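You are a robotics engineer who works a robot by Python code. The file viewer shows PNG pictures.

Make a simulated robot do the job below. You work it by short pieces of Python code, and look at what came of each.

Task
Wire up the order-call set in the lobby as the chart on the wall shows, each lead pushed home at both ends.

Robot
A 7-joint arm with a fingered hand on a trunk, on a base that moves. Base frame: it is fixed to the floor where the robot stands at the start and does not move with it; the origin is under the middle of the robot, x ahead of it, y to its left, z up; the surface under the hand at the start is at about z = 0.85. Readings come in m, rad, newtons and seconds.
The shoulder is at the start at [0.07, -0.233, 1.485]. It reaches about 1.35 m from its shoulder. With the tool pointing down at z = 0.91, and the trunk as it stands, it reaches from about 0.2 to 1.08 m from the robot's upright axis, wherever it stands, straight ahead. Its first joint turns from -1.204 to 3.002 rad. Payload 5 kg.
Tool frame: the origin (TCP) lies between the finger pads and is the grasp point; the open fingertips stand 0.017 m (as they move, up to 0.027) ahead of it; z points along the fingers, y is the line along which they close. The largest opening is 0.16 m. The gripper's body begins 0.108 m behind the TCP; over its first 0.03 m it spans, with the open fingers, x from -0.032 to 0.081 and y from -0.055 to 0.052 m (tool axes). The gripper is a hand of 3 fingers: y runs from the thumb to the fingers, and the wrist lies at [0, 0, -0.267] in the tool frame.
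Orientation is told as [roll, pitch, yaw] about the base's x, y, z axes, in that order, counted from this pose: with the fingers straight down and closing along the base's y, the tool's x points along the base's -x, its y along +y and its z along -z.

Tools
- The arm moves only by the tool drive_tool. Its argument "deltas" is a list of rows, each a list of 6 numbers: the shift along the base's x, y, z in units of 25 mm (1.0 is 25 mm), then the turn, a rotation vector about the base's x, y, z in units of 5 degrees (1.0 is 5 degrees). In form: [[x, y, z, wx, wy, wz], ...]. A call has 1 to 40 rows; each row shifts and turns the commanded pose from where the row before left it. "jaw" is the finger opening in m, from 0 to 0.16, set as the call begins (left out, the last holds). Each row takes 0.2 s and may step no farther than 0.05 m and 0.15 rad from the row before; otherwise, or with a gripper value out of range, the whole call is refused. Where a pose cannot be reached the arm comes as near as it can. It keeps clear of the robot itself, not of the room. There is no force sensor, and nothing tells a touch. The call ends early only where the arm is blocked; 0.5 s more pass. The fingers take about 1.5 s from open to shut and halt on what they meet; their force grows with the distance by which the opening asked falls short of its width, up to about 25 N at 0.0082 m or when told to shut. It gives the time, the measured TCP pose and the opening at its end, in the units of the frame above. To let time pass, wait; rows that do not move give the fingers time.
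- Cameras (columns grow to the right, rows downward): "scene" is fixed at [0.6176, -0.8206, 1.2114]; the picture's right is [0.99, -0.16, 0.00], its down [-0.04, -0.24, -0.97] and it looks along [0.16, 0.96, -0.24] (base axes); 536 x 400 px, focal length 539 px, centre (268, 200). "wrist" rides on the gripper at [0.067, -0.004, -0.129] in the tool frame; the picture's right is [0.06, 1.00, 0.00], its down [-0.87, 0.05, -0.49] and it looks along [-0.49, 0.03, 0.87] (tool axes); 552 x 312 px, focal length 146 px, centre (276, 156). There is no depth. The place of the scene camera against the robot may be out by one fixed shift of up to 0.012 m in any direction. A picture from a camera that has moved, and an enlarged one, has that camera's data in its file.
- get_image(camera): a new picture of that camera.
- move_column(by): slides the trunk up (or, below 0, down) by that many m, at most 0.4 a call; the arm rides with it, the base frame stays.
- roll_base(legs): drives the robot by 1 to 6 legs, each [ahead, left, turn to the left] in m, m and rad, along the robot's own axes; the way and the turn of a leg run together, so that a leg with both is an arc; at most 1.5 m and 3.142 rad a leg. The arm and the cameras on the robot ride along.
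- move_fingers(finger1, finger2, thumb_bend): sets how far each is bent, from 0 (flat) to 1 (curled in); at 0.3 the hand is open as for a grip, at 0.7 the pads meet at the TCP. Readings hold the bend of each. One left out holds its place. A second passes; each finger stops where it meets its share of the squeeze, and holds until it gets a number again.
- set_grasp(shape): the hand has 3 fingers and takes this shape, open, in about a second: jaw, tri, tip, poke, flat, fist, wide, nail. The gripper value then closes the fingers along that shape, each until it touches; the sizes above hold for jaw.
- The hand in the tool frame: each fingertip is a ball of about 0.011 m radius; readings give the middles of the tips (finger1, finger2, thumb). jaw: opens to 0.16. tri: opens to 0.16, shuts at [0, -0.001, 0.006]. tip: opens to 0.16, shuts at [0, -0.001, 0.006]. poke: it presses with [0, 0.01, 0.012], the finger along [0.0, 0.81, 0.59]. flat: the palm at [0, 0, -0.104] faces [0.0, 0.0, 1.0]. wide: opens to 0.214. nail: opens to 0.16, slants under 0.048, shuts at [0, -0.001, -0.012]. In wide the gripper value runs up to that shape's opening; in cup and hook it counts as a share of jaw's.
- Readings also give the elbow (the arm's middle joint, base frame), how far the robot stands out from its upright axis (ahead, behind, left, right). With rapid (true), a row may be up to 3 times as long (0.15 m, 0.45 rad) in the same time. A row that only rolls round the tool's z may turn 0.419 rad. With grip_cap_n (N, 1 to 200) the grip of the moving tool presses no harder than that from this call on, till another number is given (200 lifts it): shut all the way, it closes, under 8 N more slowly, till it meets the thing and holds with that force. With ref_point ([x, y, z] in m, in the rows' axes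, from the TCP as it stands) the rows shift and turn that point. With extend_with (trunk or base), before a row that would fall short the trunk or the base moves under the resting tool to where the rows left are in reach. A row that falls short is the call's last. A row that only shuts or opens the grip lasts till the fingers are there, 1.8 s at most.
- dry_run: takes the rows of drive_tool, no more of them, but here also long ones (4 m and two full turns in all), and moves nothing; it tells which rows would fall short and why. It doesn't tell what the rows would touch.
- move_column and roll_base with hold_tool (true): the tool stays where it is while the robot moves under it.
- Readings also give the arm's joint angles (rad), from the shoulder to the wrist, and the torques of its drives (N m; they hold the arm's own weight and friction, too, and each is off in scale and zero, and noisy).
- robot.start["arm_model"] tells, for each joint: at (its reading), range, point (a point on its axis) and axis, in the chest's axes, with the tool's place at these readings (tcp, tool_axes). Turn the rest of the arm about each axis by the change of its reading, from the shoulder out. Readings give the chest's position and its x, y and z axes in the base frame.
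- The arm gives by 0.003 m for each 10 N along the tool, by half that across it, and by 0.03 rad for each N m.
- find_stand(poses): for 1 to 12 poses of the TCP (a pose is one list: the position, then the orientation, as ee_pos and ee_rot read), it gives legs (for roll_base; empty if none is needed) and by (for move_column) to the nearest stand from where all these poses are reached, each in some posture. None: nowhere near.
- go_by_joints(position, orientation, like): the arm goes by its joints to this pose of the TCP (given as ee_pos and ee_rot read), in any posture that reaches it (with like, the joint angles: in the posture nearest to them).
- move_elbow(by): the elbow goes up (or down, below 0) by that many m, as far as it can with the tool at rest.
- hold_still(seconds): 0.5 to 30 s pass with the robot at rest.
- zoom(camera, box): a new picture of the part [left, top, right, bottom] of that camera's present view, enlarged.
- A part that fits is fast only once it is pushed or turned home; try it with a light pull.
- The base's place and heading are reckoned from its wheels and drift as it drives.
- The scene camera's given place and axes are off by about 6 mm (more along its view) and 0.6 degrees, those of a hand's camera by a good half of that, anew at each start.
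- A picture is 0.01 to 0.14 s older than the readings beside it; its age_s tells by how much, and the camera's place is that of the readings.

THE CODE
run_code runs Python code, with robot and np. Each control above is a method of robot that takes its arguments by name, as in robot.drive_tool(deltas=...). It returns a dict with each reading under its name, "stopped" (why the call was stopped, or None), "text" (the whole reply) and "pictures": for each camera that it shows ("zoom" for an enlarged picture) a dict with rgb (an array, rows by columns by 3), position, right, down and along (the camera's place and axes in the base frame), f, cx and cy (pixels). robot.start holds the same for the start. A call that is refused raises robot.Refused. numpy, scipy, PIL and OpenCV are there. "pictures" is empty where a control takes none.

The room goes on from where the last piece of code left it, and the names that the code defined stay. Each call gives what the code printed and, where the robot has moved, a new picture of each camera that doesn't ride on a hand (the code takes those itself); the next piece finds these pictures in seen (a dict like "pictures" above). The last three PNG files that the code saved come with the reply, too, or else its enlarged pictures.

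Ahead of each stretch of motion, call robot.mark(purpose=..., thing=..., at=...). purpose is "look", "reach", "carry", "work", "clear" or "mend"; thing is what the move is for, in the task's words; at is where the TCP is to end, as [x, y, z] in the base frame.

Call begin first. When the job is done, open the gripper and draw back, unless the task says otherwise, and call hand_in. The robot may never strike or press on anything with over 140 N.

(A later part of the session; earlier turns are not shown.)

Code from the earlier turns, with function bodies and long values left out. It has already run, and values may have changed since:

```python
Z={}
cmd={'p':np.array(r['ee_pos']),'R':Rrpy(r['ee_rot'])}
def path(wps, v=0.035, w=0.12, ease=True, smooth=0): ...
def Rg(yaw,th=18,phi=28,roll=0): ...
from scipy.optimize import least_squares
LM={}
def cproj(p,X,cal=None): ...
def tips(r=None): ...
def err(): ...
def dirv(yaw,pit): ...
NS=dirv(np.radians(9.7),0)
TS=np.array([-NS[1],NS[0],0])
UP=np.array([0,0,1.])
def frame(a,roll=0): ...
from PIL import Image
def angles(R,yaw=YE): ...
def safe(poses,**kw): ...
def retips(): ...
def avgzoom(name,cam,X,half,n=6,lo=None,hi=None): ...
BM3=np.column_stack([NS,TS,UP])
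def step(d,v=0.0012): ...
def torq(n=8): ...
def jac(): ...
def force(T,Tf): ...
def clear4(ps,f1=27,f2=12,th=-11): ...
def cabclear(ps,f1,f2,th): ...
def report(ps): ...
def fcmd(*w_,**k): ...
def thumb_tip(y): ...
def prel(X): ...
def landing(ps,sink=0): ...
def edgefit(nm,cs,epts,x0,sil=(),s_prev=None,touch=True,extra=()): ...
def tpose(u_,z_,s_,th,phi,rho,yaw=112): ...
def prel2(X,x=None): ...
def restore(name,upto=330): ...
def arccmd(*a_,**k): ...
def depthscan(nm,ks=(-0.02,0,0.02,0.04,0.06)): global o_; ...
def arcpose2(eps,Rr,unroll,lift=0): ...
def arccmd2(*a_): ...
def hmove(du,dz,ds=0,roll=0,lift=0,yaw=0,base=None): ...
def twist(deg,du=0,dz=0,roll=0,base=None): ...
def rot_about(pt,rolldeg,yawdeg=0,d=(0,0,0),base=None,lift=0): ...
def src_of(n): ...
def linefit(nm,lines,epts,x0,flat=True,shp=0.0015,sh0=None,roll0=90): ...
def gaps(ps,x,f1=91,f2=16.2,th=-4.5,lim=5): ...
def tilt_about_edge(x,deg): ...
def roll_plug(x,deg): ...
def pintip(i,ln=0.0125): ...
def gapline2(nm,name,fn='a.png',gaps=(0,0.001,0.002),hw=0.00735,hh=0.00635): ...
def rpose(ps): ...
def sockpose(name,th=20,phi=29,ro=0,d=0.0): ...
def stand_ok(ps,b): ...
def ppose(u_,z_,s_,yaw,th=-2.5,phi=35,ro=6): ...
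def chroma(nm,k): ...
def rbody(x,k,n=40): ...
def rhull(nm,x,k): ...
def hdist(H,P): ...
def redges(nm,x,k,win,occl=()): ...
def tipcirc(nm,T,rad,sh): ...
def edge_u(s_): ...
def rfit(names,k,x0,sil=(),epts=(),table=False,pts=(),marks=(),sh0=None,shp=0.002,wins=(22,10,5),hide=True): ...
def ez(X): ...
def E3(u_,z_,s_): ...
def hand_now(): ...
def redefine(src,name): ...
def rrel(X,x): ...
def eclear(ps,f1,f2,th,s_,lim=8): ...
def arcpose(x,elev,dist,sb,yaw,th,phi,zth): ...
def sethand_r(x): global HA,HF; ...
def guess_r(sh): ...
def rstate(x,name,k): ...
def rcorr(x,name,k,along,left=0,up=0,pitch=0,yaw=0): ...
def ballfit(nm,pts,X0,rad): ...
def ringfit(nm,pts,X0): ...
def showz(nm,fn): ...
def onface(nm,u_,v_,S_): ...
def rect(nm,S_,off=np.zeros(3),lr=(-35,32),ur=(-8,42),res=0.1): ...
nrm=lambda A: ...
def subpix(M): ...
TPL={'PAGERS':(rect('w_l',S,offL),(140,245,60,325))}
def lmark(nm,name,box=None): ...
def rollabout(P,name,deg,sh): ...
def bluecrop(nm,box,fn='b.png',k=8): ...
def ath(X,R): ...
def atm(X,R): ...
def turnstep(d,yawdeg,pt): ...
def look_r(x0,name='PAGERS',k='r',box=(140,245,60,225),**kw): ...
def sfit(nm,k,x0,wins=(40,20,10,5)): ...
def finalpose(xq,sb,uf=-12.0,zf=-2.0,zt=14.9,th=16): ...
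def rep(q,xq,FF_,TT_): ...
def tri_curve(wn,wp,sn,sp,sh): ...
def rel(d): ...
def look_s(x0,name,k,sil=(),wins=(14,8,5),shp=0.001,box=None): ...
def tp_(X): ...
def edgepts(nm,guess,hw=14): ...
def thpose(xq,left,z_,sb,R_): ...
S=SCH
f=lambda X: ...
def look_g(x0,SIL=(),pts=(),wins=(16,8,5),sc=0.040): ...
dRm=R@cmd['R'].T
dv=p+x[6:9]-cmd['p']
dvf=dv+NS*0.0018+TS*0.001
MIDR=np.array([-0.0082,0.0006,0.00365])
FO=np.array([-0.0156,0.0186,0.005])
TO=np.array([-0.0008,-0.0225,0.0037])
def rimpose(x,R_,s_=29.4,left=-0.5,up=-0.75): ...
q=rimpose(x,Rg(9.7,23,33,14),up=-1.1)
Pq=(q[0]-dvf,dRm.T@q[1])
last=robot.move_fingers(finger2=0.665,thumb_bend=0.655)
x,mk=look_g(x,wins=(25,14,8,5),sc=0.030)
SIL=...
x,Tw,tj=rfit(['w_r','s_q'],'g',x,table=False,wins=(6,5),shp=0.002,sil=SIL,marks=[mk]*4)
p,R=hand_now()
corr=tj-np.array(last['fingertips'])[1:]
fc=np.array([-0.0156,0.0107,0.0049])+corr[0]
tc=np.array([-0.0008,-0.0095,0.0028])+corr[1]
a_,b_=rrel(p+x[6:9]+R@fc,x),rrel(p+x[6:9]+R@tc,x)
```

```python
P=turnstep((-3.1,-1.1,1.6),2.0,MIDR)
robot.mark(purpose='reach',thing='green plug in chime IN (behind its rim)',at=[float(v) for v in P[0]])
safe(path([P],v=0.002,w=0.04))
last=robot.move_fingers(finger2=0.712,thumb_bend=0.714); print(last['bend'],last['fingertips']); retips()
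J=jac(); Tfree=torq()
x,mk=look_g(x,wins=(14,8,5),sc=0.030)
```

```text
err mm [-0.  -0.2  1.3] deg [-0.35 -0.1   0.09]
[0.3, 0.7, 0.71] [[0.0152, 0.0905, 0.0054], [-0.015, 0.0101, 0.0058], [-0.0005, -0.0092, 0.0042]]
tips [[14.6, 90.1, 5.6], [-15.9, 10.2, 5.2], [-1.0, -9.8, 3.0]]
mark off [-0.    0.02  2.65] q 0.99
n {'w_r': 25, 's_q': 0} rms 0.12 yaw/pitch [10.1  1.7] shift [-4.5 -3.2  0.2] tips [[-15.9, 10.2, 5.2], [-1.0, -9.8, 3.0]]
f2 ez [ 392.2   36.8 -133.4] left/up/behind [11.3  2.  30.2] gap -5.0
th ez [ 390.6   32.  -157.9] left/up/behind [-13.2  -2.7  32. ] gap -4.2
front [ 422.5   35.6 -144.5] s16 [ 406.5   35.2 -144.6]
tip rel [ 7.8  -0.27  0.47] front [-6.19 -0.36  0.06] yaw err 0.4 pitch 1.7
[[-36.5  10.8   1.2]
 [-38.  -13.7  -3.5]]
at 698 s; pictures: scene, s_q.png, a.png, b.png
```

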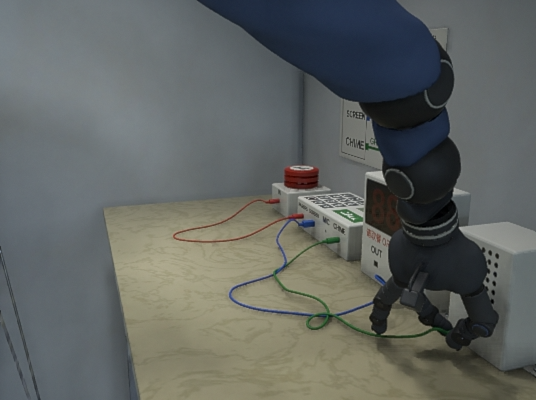

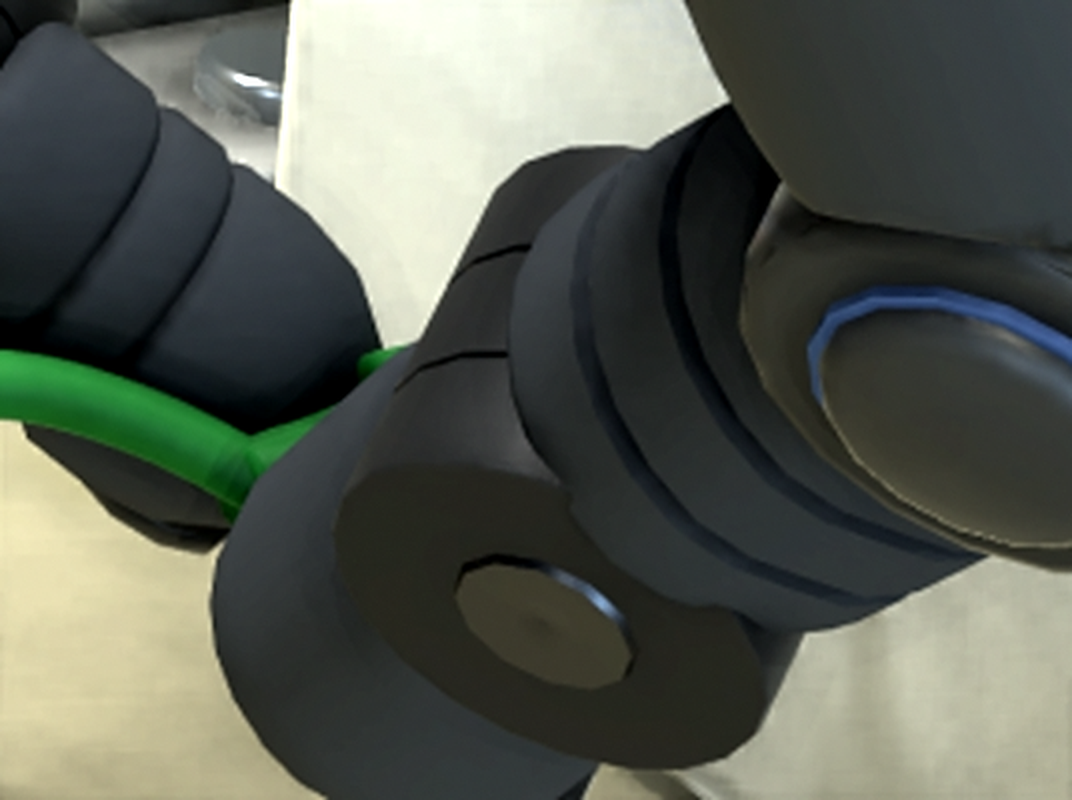

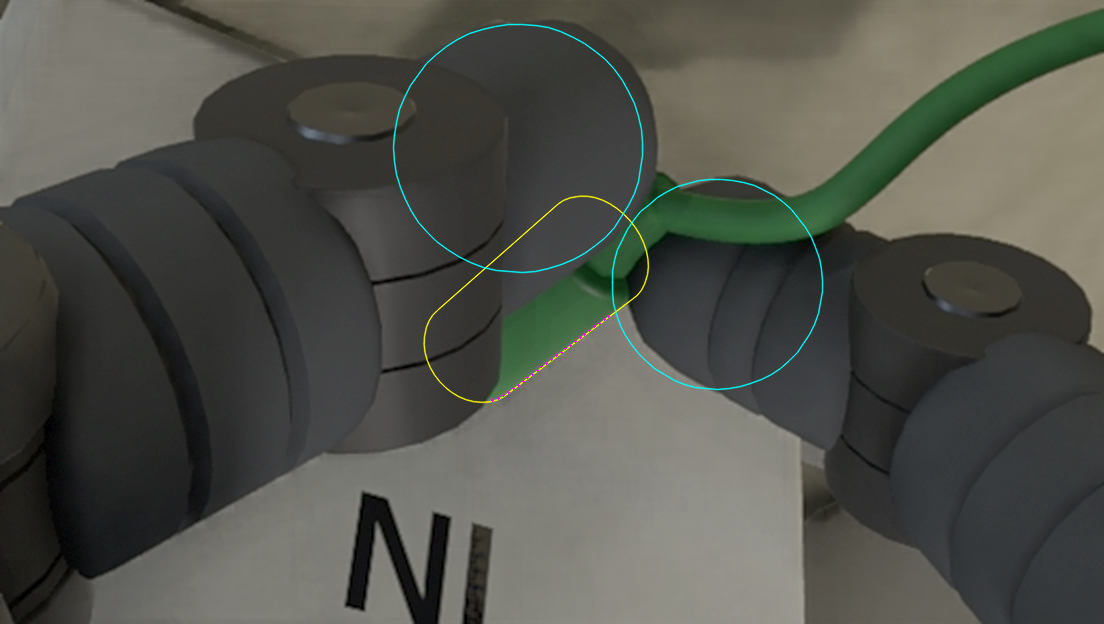

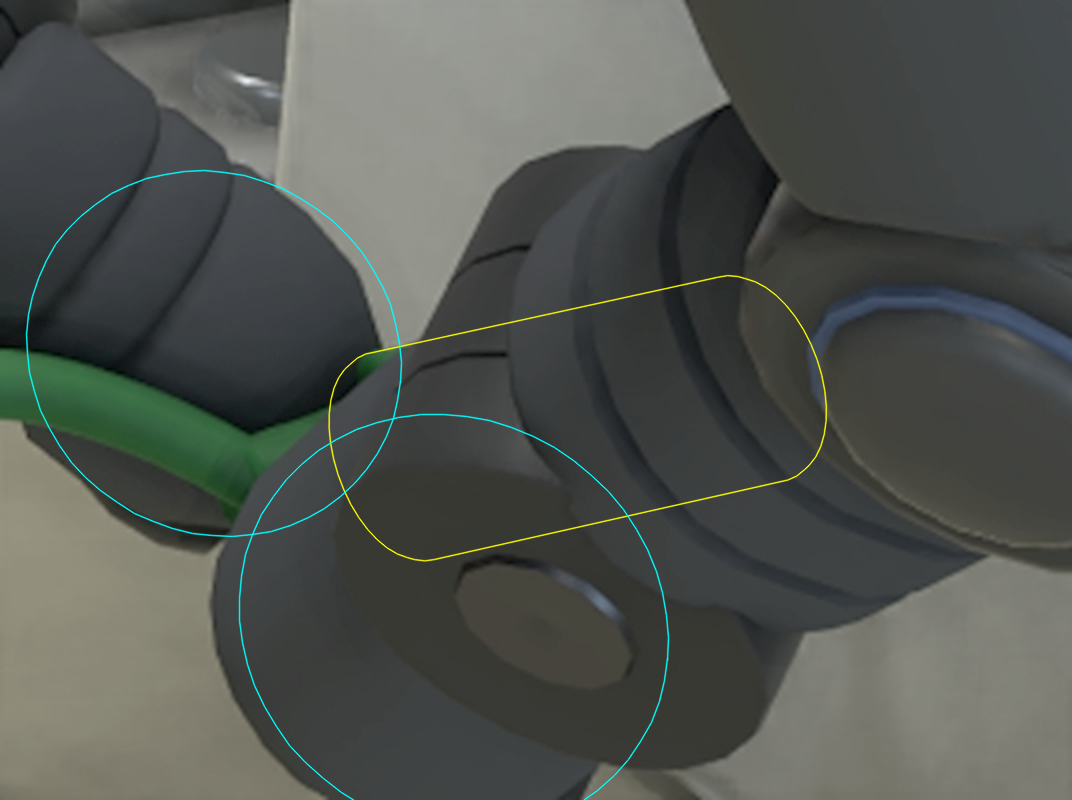

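```python
Pb=(cmd['p'].copy(),cmd['R'].copy())
robot.mark(purpose='work',thing='green plug, pushed home in chime IN',at=rel((12,1.2,0.5))[0].tolist())
safe([rel((1.2,0.4,0.4)),rel((4.2,0.7,0.5)),rel((7.2,1.0,0.5)),rel((8.8,1.1,0.5))]); retips(); J=jac(); print(last['bend'],force(torq(),Tfree))
x1=x.copy(); x1[:3]+=NS*0.003
x,mk=look_g(x1,wins=(20,10,5),sc=0.026)
```

```text
err mm [-3.8 -2.6  1. ] deg [-0.27  0.12  0.2 ]
tips [[14.5, 90.1, 5.7], [-15.9, 8.2, 4.1], [-1.1, -12.8, 3.2]]
[0.3, 0.7, 0.71] (array([6.7, 1.1, 3. ]), array([1.2, 0.7, 1.8]))
mark off [ 0.   -0.3   4.39] q 0.99
n {'w_r': 27, 's_q': 6} rms 0.48 yaw/pitch [-7.5 21.1] shift [-4.4 -2.9 -1.4] tips [[-15.9, 8.2, 4.1], [-1.1, -12.8, 3.2]]
f2 ez [ 398.7   37.8 -133.6] left/up/behind [ 8.1  6.5 24.7] gap -6.1
th ez [ 398.3   32.  -158.7] left/up/behind [-16.   -1.4  20.2] gap -1.6
front [ 420.5   40.6 -148.8] s16 [ 406.3   34.9 -144.4]
tip rel [ 4.39 -8.5  10.12] front [-8.1  -4.65  5.08] yaw err -17.2 pitch 21.1
[[-30.   10.6   2.3]
 [-30.3 -14.5  -3.5]]
at 699 s; pictures: scene, s_q.png, a.png, b.png
```

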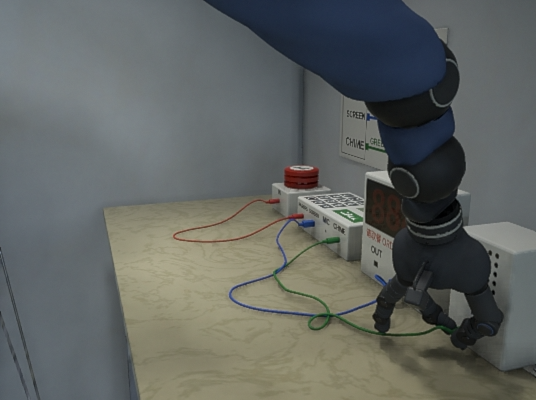

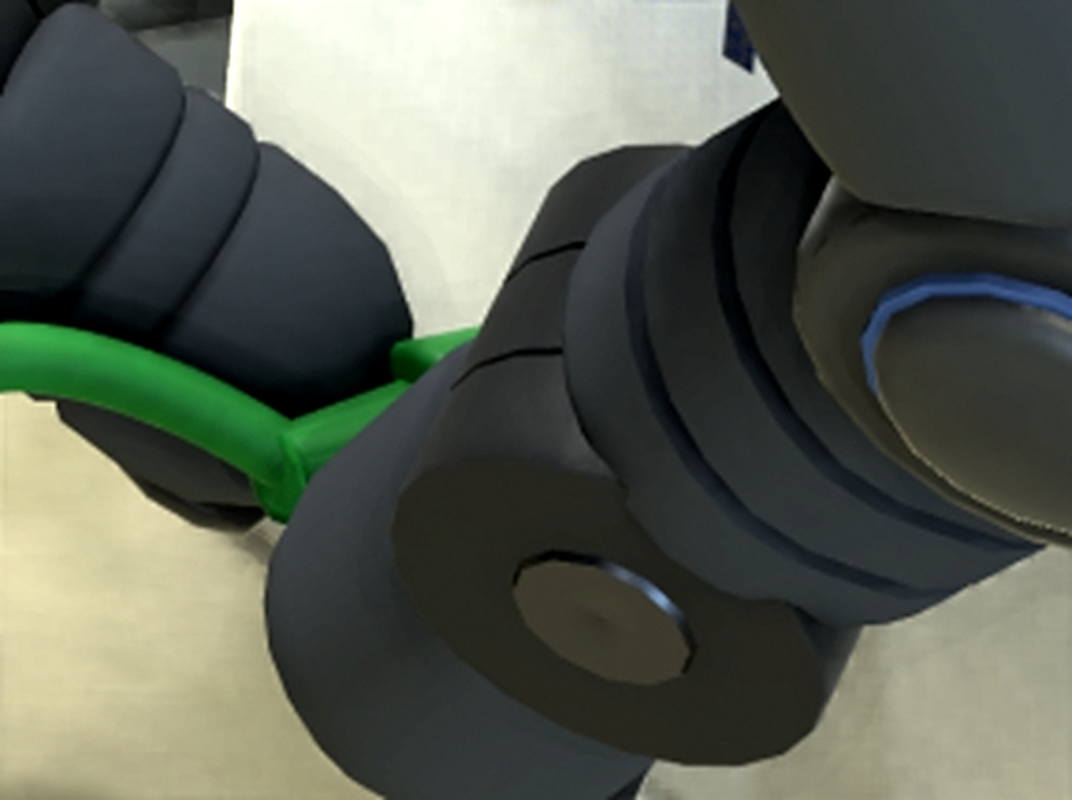

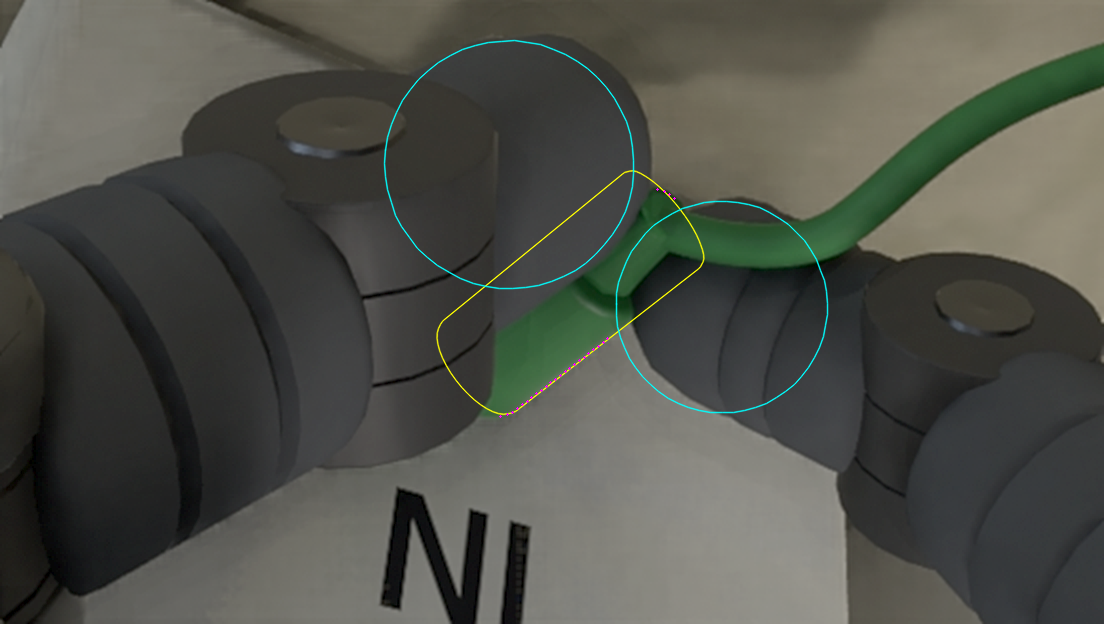

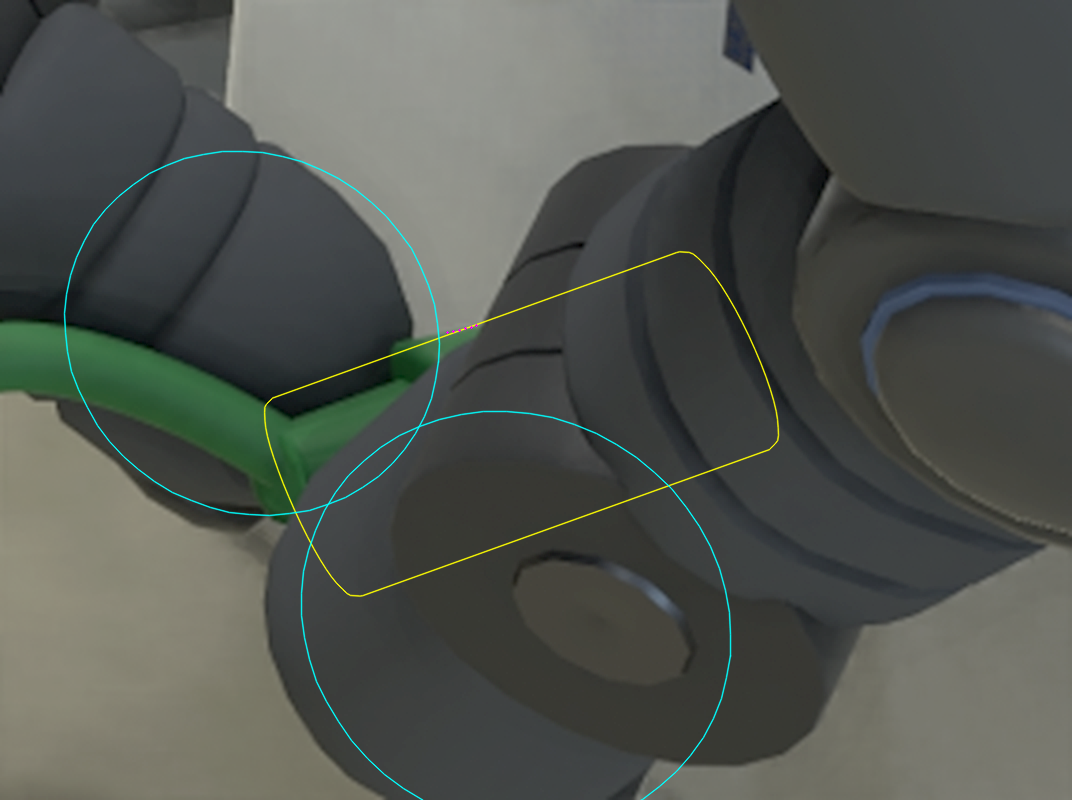

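```python
def gfit(bw,bs,ew,es,sh0,SIL=()):
    p,R=hand_now(); t0=np.array(last['fingertips'])[1:]+np.array([[0.0001,0.0012,0.0002],[0.0008,0.0014,0.0002]])
    def pose(v):
        a=dirv(np.radians(9.7)+v[1],v[2]); tip=S+NS*v[0]+UP*0.0004; return np.r_[tip-a*0.014,np.radians(9.7)+v[1],v[2],0,v[3:6]],a
    def res(v):
        xx,a=pose(v); sh=v[3:6]; B=xx[:3]-a*0.0358
        o=[(cproj(Z['w_r'],B-sh)-bw)/3,(cproj(Z['s_q'],B)-bs)/4,(cproj(Z['w_l'],S-sh)-mk[2:])/0.7,(sh-sh0)/0.001,hdist(rhull('w_r',xx,'g'),np.array(ew,float))/1.2,hdist(rhull('s_q',xx,'g'),np.array(es,float))/2]
        return np.concatenate(o)
    so=least_squares(res,np.r_[0.011,0,0,sh0],x_scale=[1e-3,0.02,0.02,1e-3,1e-3,1e-3]); xx,a=pose(so.x)
    print('rms %.2f'%np.sqrt(np.mean(so.fun**2)),'shift',(so.x[3:]*1000).round(1)); rstate(xx,'chimeIN','g')
    print('tail',((xx[:3]-a*0.03-S)@BM3*1000).round(1),[rrel(p+xx[6:9]+R@t,xx) for t in t0],clear4((p+xx[6:9],R),90,t0[0,1]*1000,t0[1,1]*1000)); return xx
x=gfit((664,213),(280,476),[(520,407),(560,377),(605,342),(495,416)],[(420,339),(470,329)],np.array([-0.0045,-0.0032,0.0]))
```

```text
rms 0.50 shift [-4.8 -3.2 -1.2]
tip rel [13.69  0.    0.4 ] front [-0.31 -0.15  0.1 ] yaw err 0.6 pitch 1.2
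tail [-30.3  -0.5  -0.5] [array([11.9,  2.8, 30.5]), array([-13.4,  -3.2,  31.9])] {'top': (10.4, 'f1N')}
at 699 s; pictures: none, as the robot has not moved
```

```python
safe([rel((10.6,1.4,0.5)),rel((12.0,1.6,0.5))]); retips(); J=jac(); print(last['bend'],force(torq(),Tfree))
T=tips(); Xc=T[1:].mean(0)+NS*0.020
avgzoom('w_l','wrist',S+UP*0.018,42,4); mk=lmark('w_l','chimeIN',box=TPL['chimeIN'][1])
avgzoom('w_r','wrist',Xc,52,5); avgzoom('s_q','scene',S-NS*0.026,24,8)
```

```text
err mm [-5.9 -1.   0.1] deg [-0.35  0.13  0.23]
tips [[14.6, 90.1, 5.7], [-15.8, 8.3, 4.1], [-1.0, -12.8, 3.2]]
[0.3, 0.71, 0.69] (array([ 8.9, -0.5,  5.5]), array([1.2, 0.7, 1.8]))
mark off [-0.   -0.23  4.37] q 0.99
at 700 s; pictures: scene, w_l.png, w_r.png, s_q.png
```

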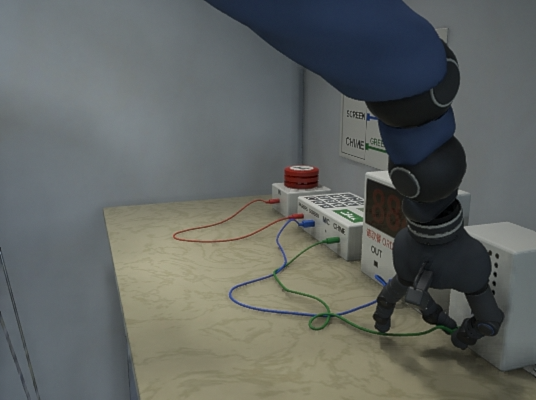

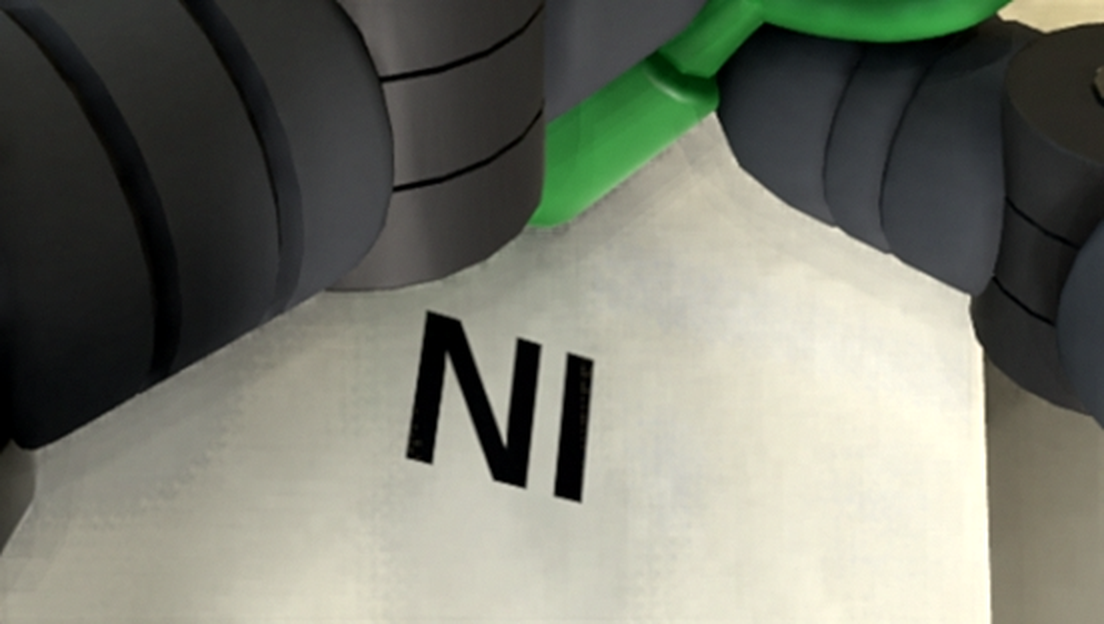

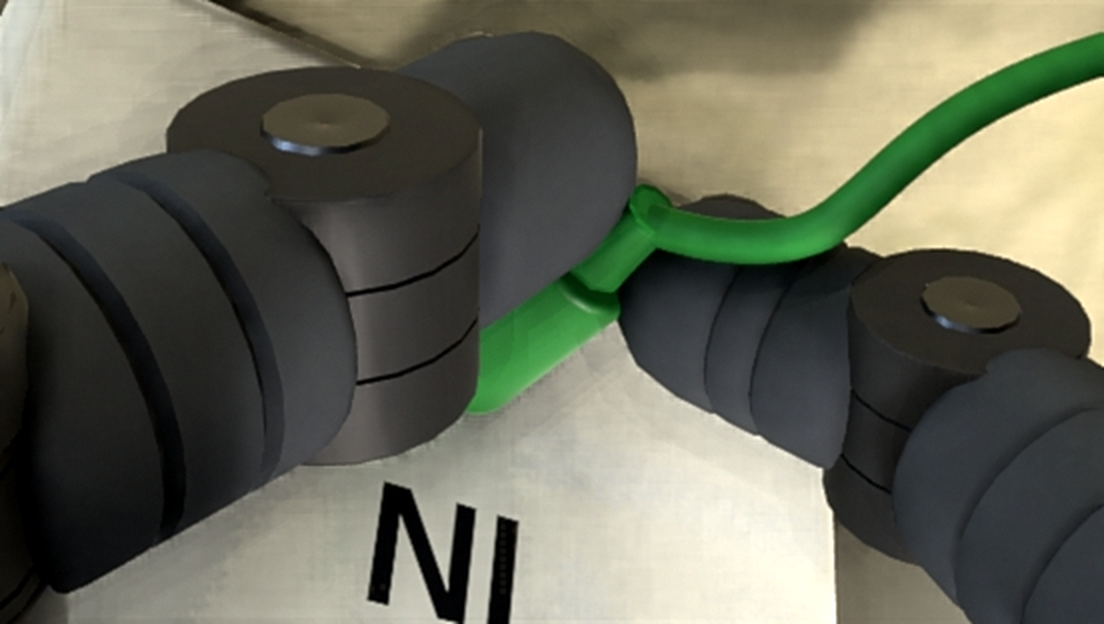

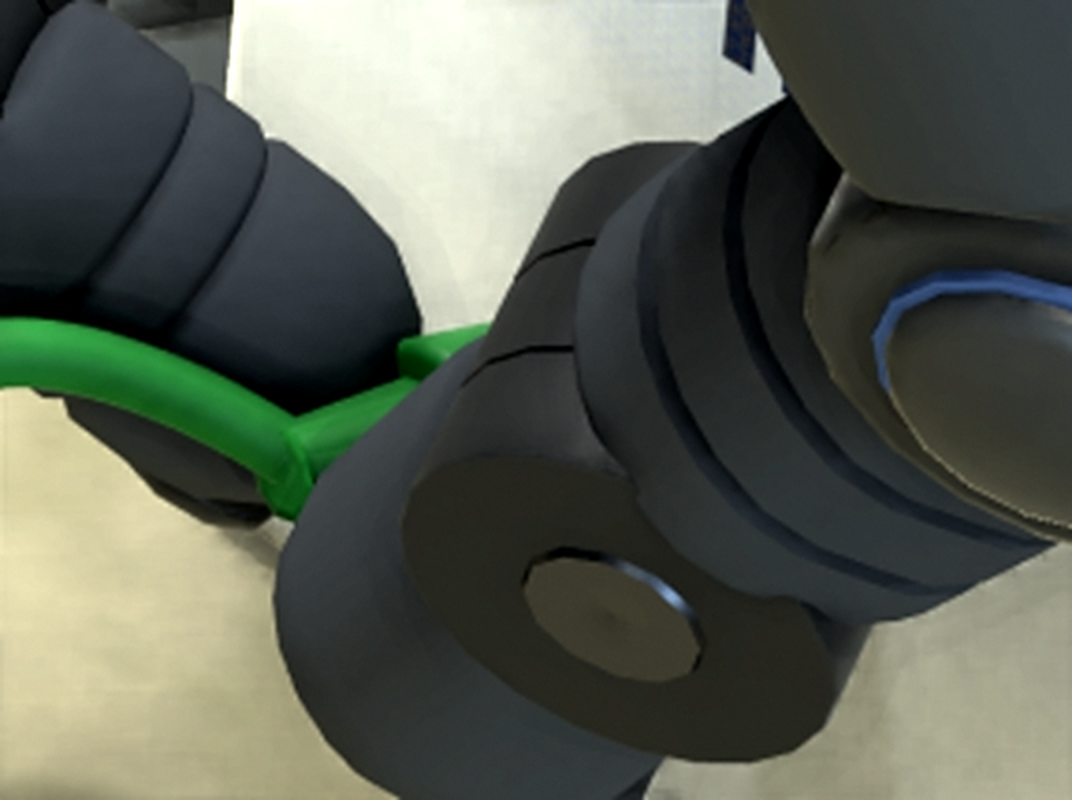

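```python
x=gfit((650,210),(286,473),[(505,403),(548,373),(592,338),(480,413)],[(428,335),(480,324)],x[6:9])
robot.mark(purpose='work',thing='green plug in chime IN (light pull)',at=rel((1,0.3,0))[0].tolist())
safe([rel((9,1.2,0.4)),rel((5,0.7,0.2)),rel((2,0.4,0)),rel((1,0.3,0))]); retips(); J=jac(); print(last['bend'],force(torq(),Tfree))
T=tips(); Xc=T[1:].mean(0)+NS*0.020
avgzoom('w_l','wrist',S+UP*0.018,42,4); mk=lmark('w_l','chimeIN',box=TPL['chimeIN'][1])
avgzoom('w_r','wrist',Xc,52,5); avgzoom('s_q','scene',S-NS*0.026,24,8)
```

```text
rms 0.46 shift [-4.6 -3.1 -1.3]
tip rel [14.05 -0.    0.4 ] front [ 0.05 -0.16  0.17] yaw err 0.7 pitch 0.9
tail [-29.9  -0.5  -0.3] [array([12. ,  2.6, 30.4]), array([-13.2,  -3.5,  31.7])] {'chime:thK2': 7.3, 'top': (10.3, 'f1N')}
err mm [ 4.3 -1.1  0.9] deg [-0.16 -0.31 -0.02]
tips [[14.7, 90.2, 5.5], [-15.7, 11.3, 6.0], [-0.9, -6.7, 2.0]]
[0.3, 0.69, 0.7] (array([-8.4,  2.3,  0.5]), array([1.2, 0.7, 1.8]))
mark off [ 0.   -0.82  3.91] q 0.99
at 701 s; pictures: scene, w_l.png, w_r.png, s_q.png
```

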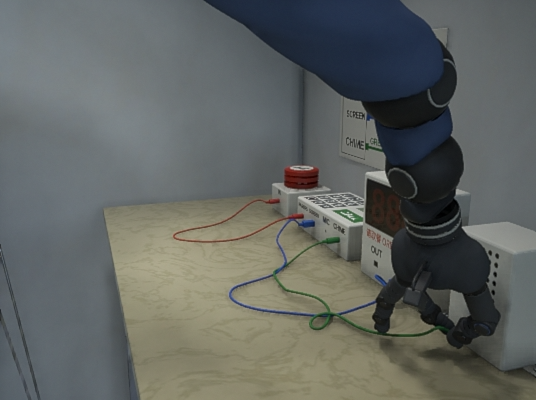

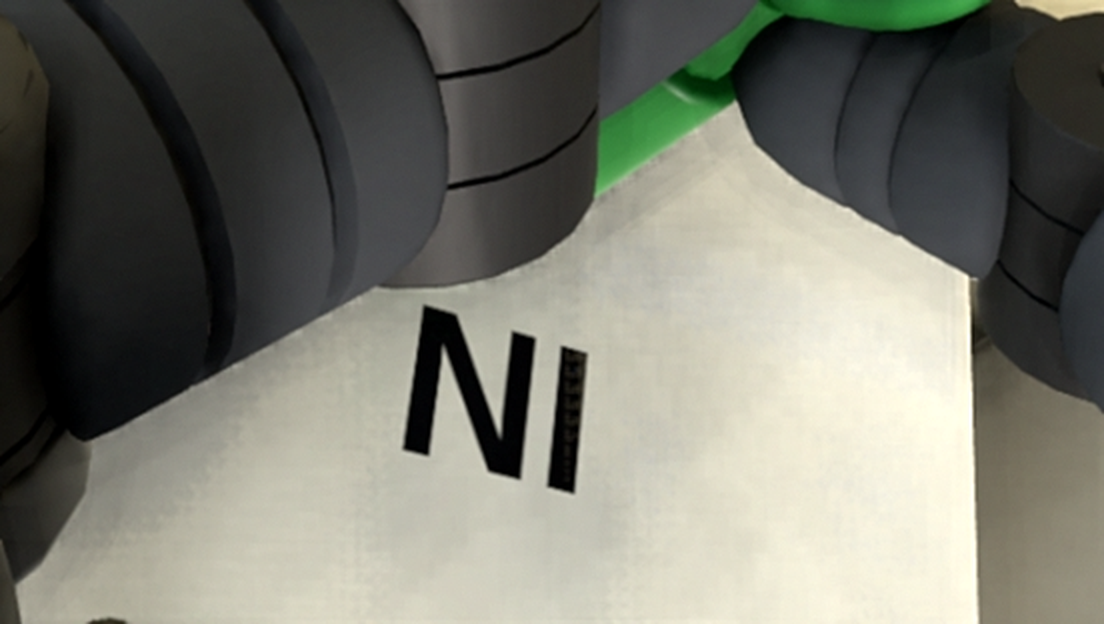

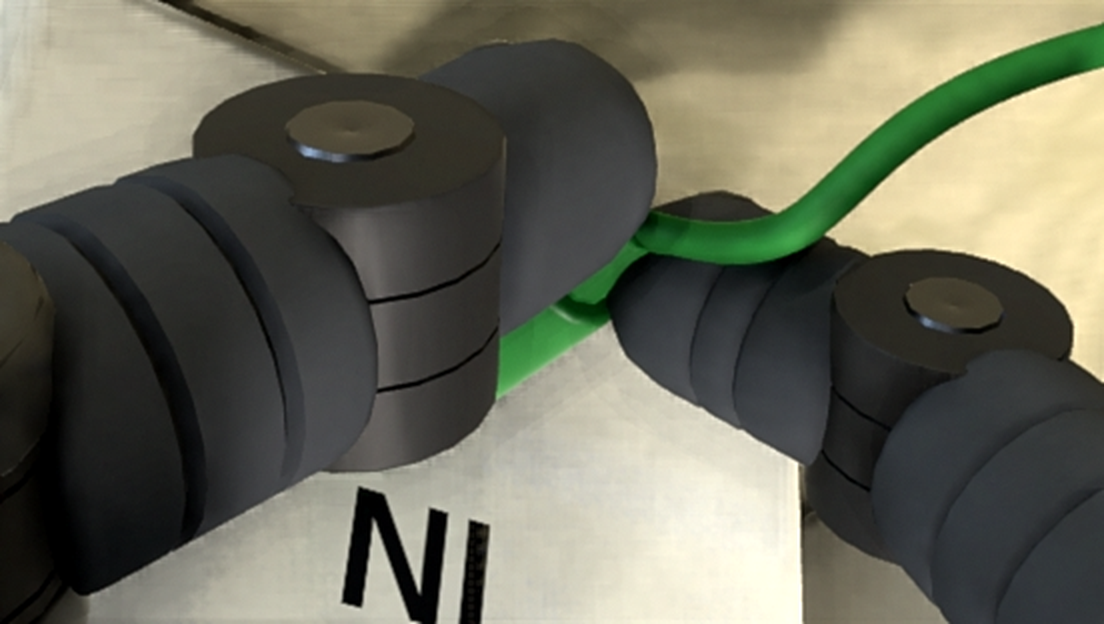

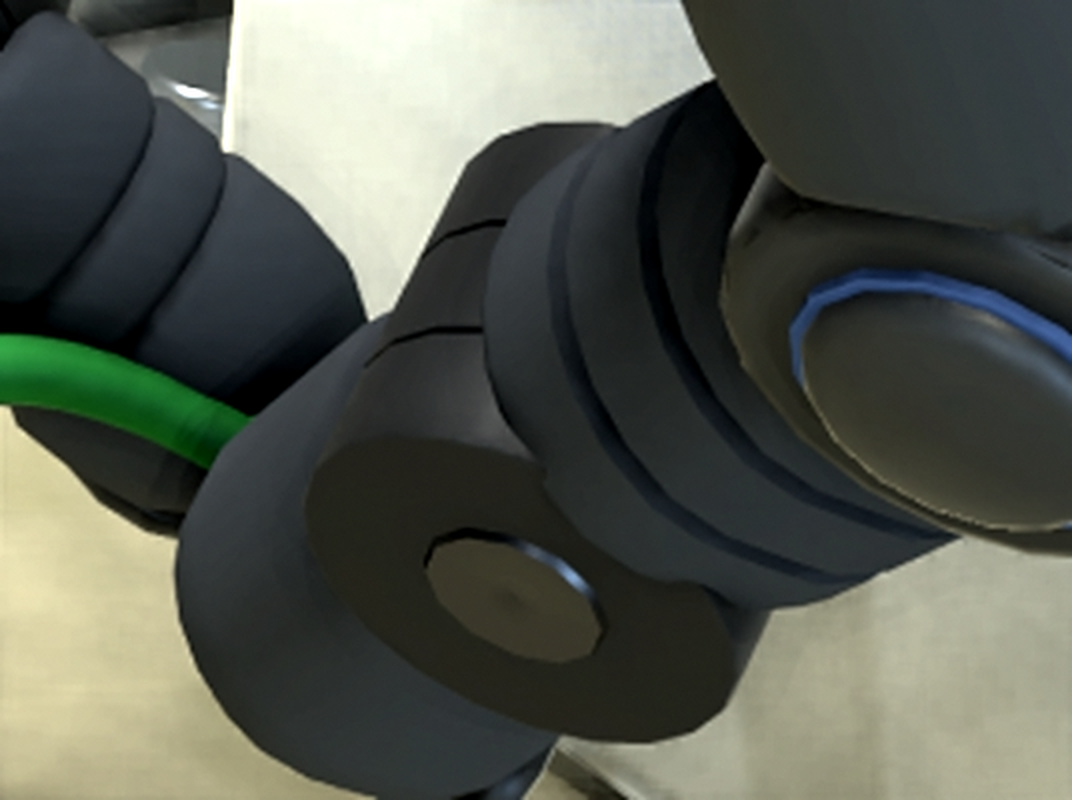

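```python
Pout=(cmd['p']-NS*0.11+UP*0.16,cmd['R'].copy())
robot.mark(purpose='clear',thing='green plug in chime IN',at=[float(v) for v in Pout[0]])
last=robot.move_fingers(finger2=0.645,thumb_bend=0.645); print(last['bend'],last['fingertips'],err()*1000); retips()
x,mk=look_g(x,wins=(20,10,5),sc=0.026)
```

```text
[0.3, 0.64, 0.64] [[0.0152, 0.0905, 0.0054], [-0.0154, 0.0235, 0.0069], [0.0, -0.0233, 0.0035]] [ 0.1587 -1.471   0.7094]
tips [[14.7, 90.2, 5.5], [-15.6, 22.3, 6.1], [-1.0, -23.8, 2.9]]
mark off [0.   0.68 3.19] q 0.98
n {'w_r': 94, 's_q': 73} rms 0.30 yaw/pitch [11.1  0. ] shift [-3.4 -3.2 -0.9] tips [[-15.6, 22.3, 6.1], [-1.0, -23.8, 2.9]]
f2 ez [ 387.9   35.2 -122.3] left/up/behind [23.1 -0.4 39.9] gap 6.6
th ez [ 399.9   31.6 -169. ] left/up/behind [-23.9  -4.   28.8] gap 6.7
front [ 428.3   35.6 -144.2] s16 [ 412.3   35.6 -144.7]
tip rel [13.64  0.21  0.09] front [-0.35 -0.14  0.08] yaw err 1.4 pitch 0.0
[[-40.8  21.9  -0.4]
 [-28.6 -24.8  -3.9]]
at 702 s; pictures: scene, s_q.png, a.png, b.png
```

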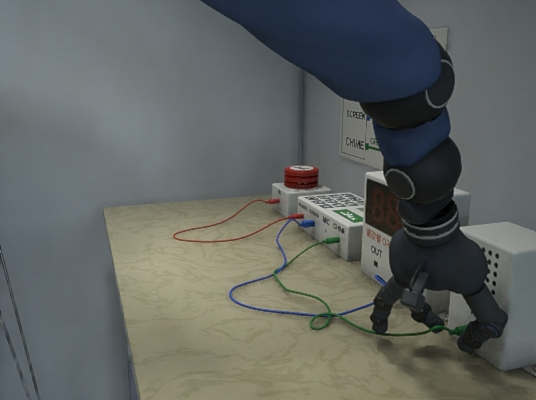

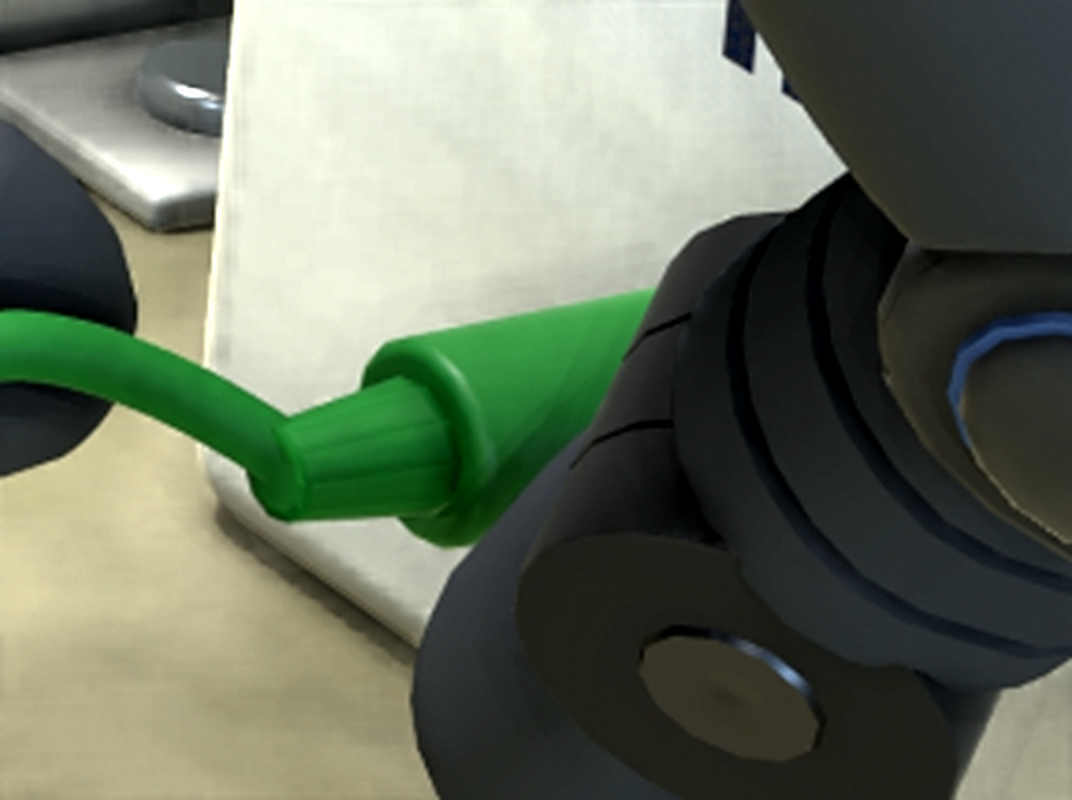

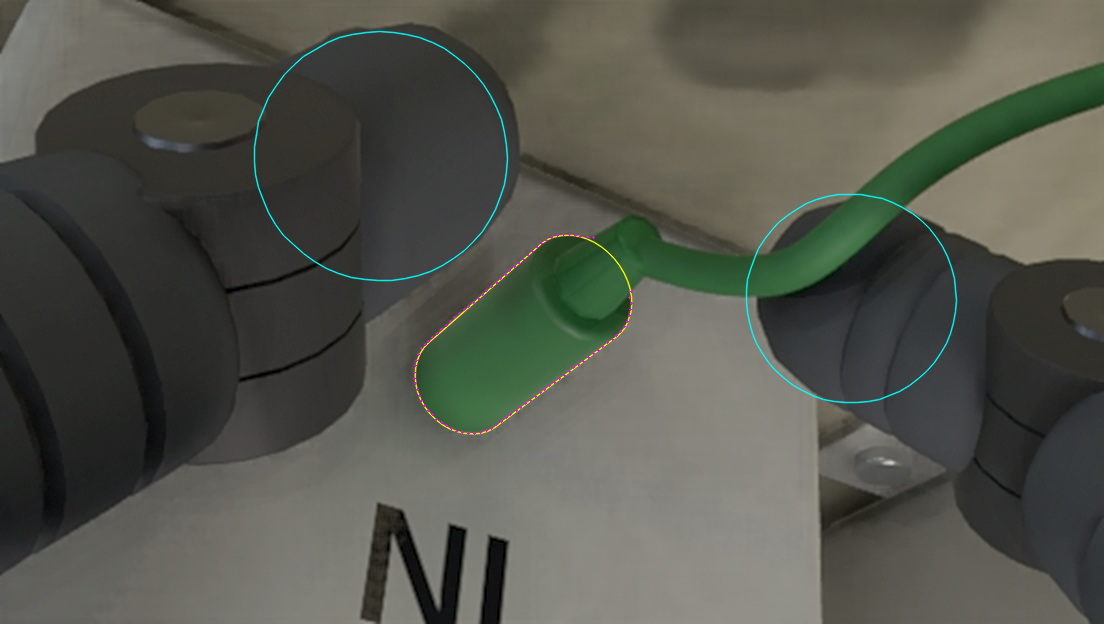

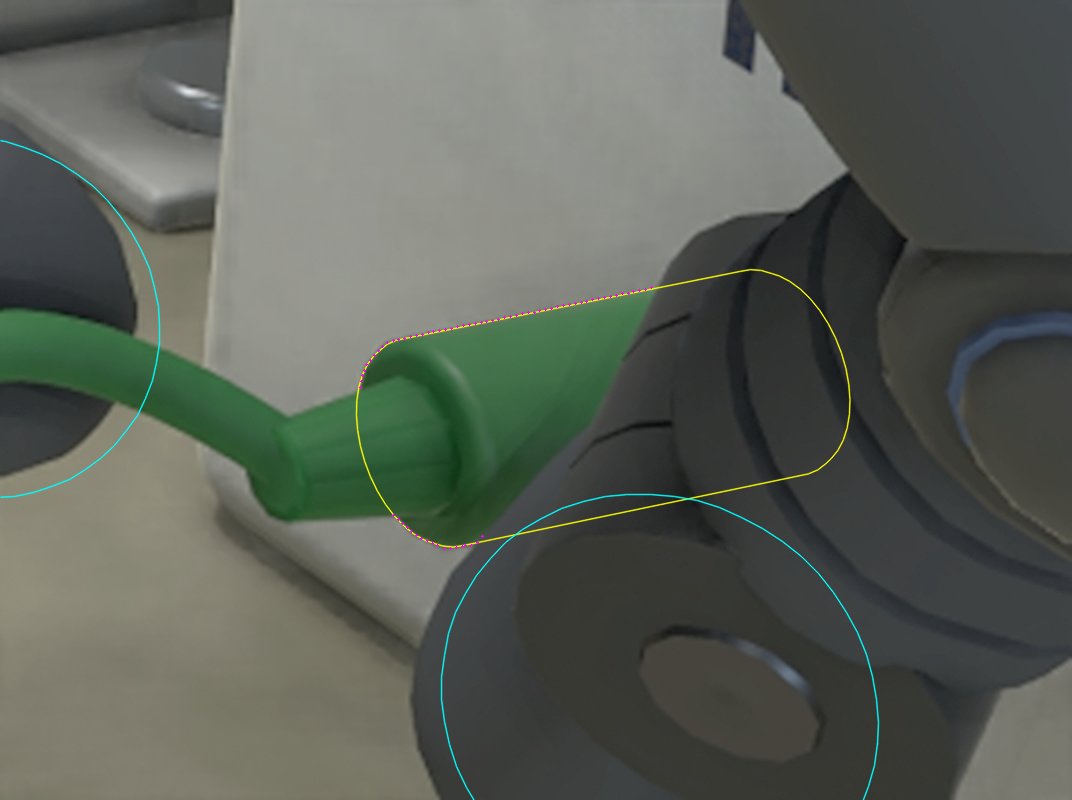

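```python
p0=cmd['p'].copy(); Rs=cmd['R'].copy()
PP=path([(p0+UP*0.02+TS*0.001,Rs),(p0+UP*0.075-NS*0.012,Rs)],v=0.02,smooth=0.5)
safe(PP)
ims=[]
for name,k in (('chimeIN','g'),('CHIME','g'),('PAGERS','r'),('chgIN','r')):
    S_=LM[name]; avgzoom('s_q','scene',S_-NS*0.010,10,10,lo=20,hi=235)
    xx=np.r_[S_,np.radians([9.7,1]),0,0,0,0]
    for win in (14,8,5):
        E_=redges('s_q',xx,k,win,())
        def res(v):
            y=xx.copy(); y[:3]=S_+NS*v[0]+UP*v[1]; y[3]=v[2]; y[4]=v[3]; return np.r_[hdist(rhull('s_q',y,k),E_)/2.5,(v[2]-np.radians(9.7))/0.03]
        so=least_squares(res,[0,0,xx[3],xx[4]],x_scale=[1e-3,1e-3,0.02,0.02],loss='soft_l1'); v=so.x; xx[:3]=S_+NS*v[0]+UP*v[1]; xx[3:5]=v[2:]
    print(name,len(E_),'front along %.2f up %.2f yaw %.1f pitch %.1f'%(v[0]*1000,v[1]*1000,np.degrees(v[2])-9.7,np.degrees(v[3])))
    if name=='chimeIN': Image.open('s_q.png').save('g2.png')
    c=cproj(Z['s_q'],S_); im=Image.open('s_q.png'); ims.append(im.crop((int(c[0])-200,int(c[1])-200,int(c[0])+200,int(c[1])+200)))
C_=Image.new('RGB',(1600,400))
for i,im in enumerate(ims): C_.paste(im,(400*i,0))
Image.open('g2.png').save('g2b.png'); C_.save('cmp.png')
```

```text
err mm [ 1.5 -0.9  1.4] deg [-0.23 -0.15  0.18]
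chimeIN 250 front along 0.21 up -0.05 yaw 0.2 pitch 1.0
CHIME 180 front along 0.36 up -0.04 yaw 0.3 pitch 0.4
PAGERS 139 front along 0.73 up -0.18 yaw -0.1 pitch 0.3
chgIN 140 front along -0.22 up -0.13 yaw -1.3 pitch 2.9
at 704 s; pictures: scene, s_q.png, g2b.png, cmp.png
```

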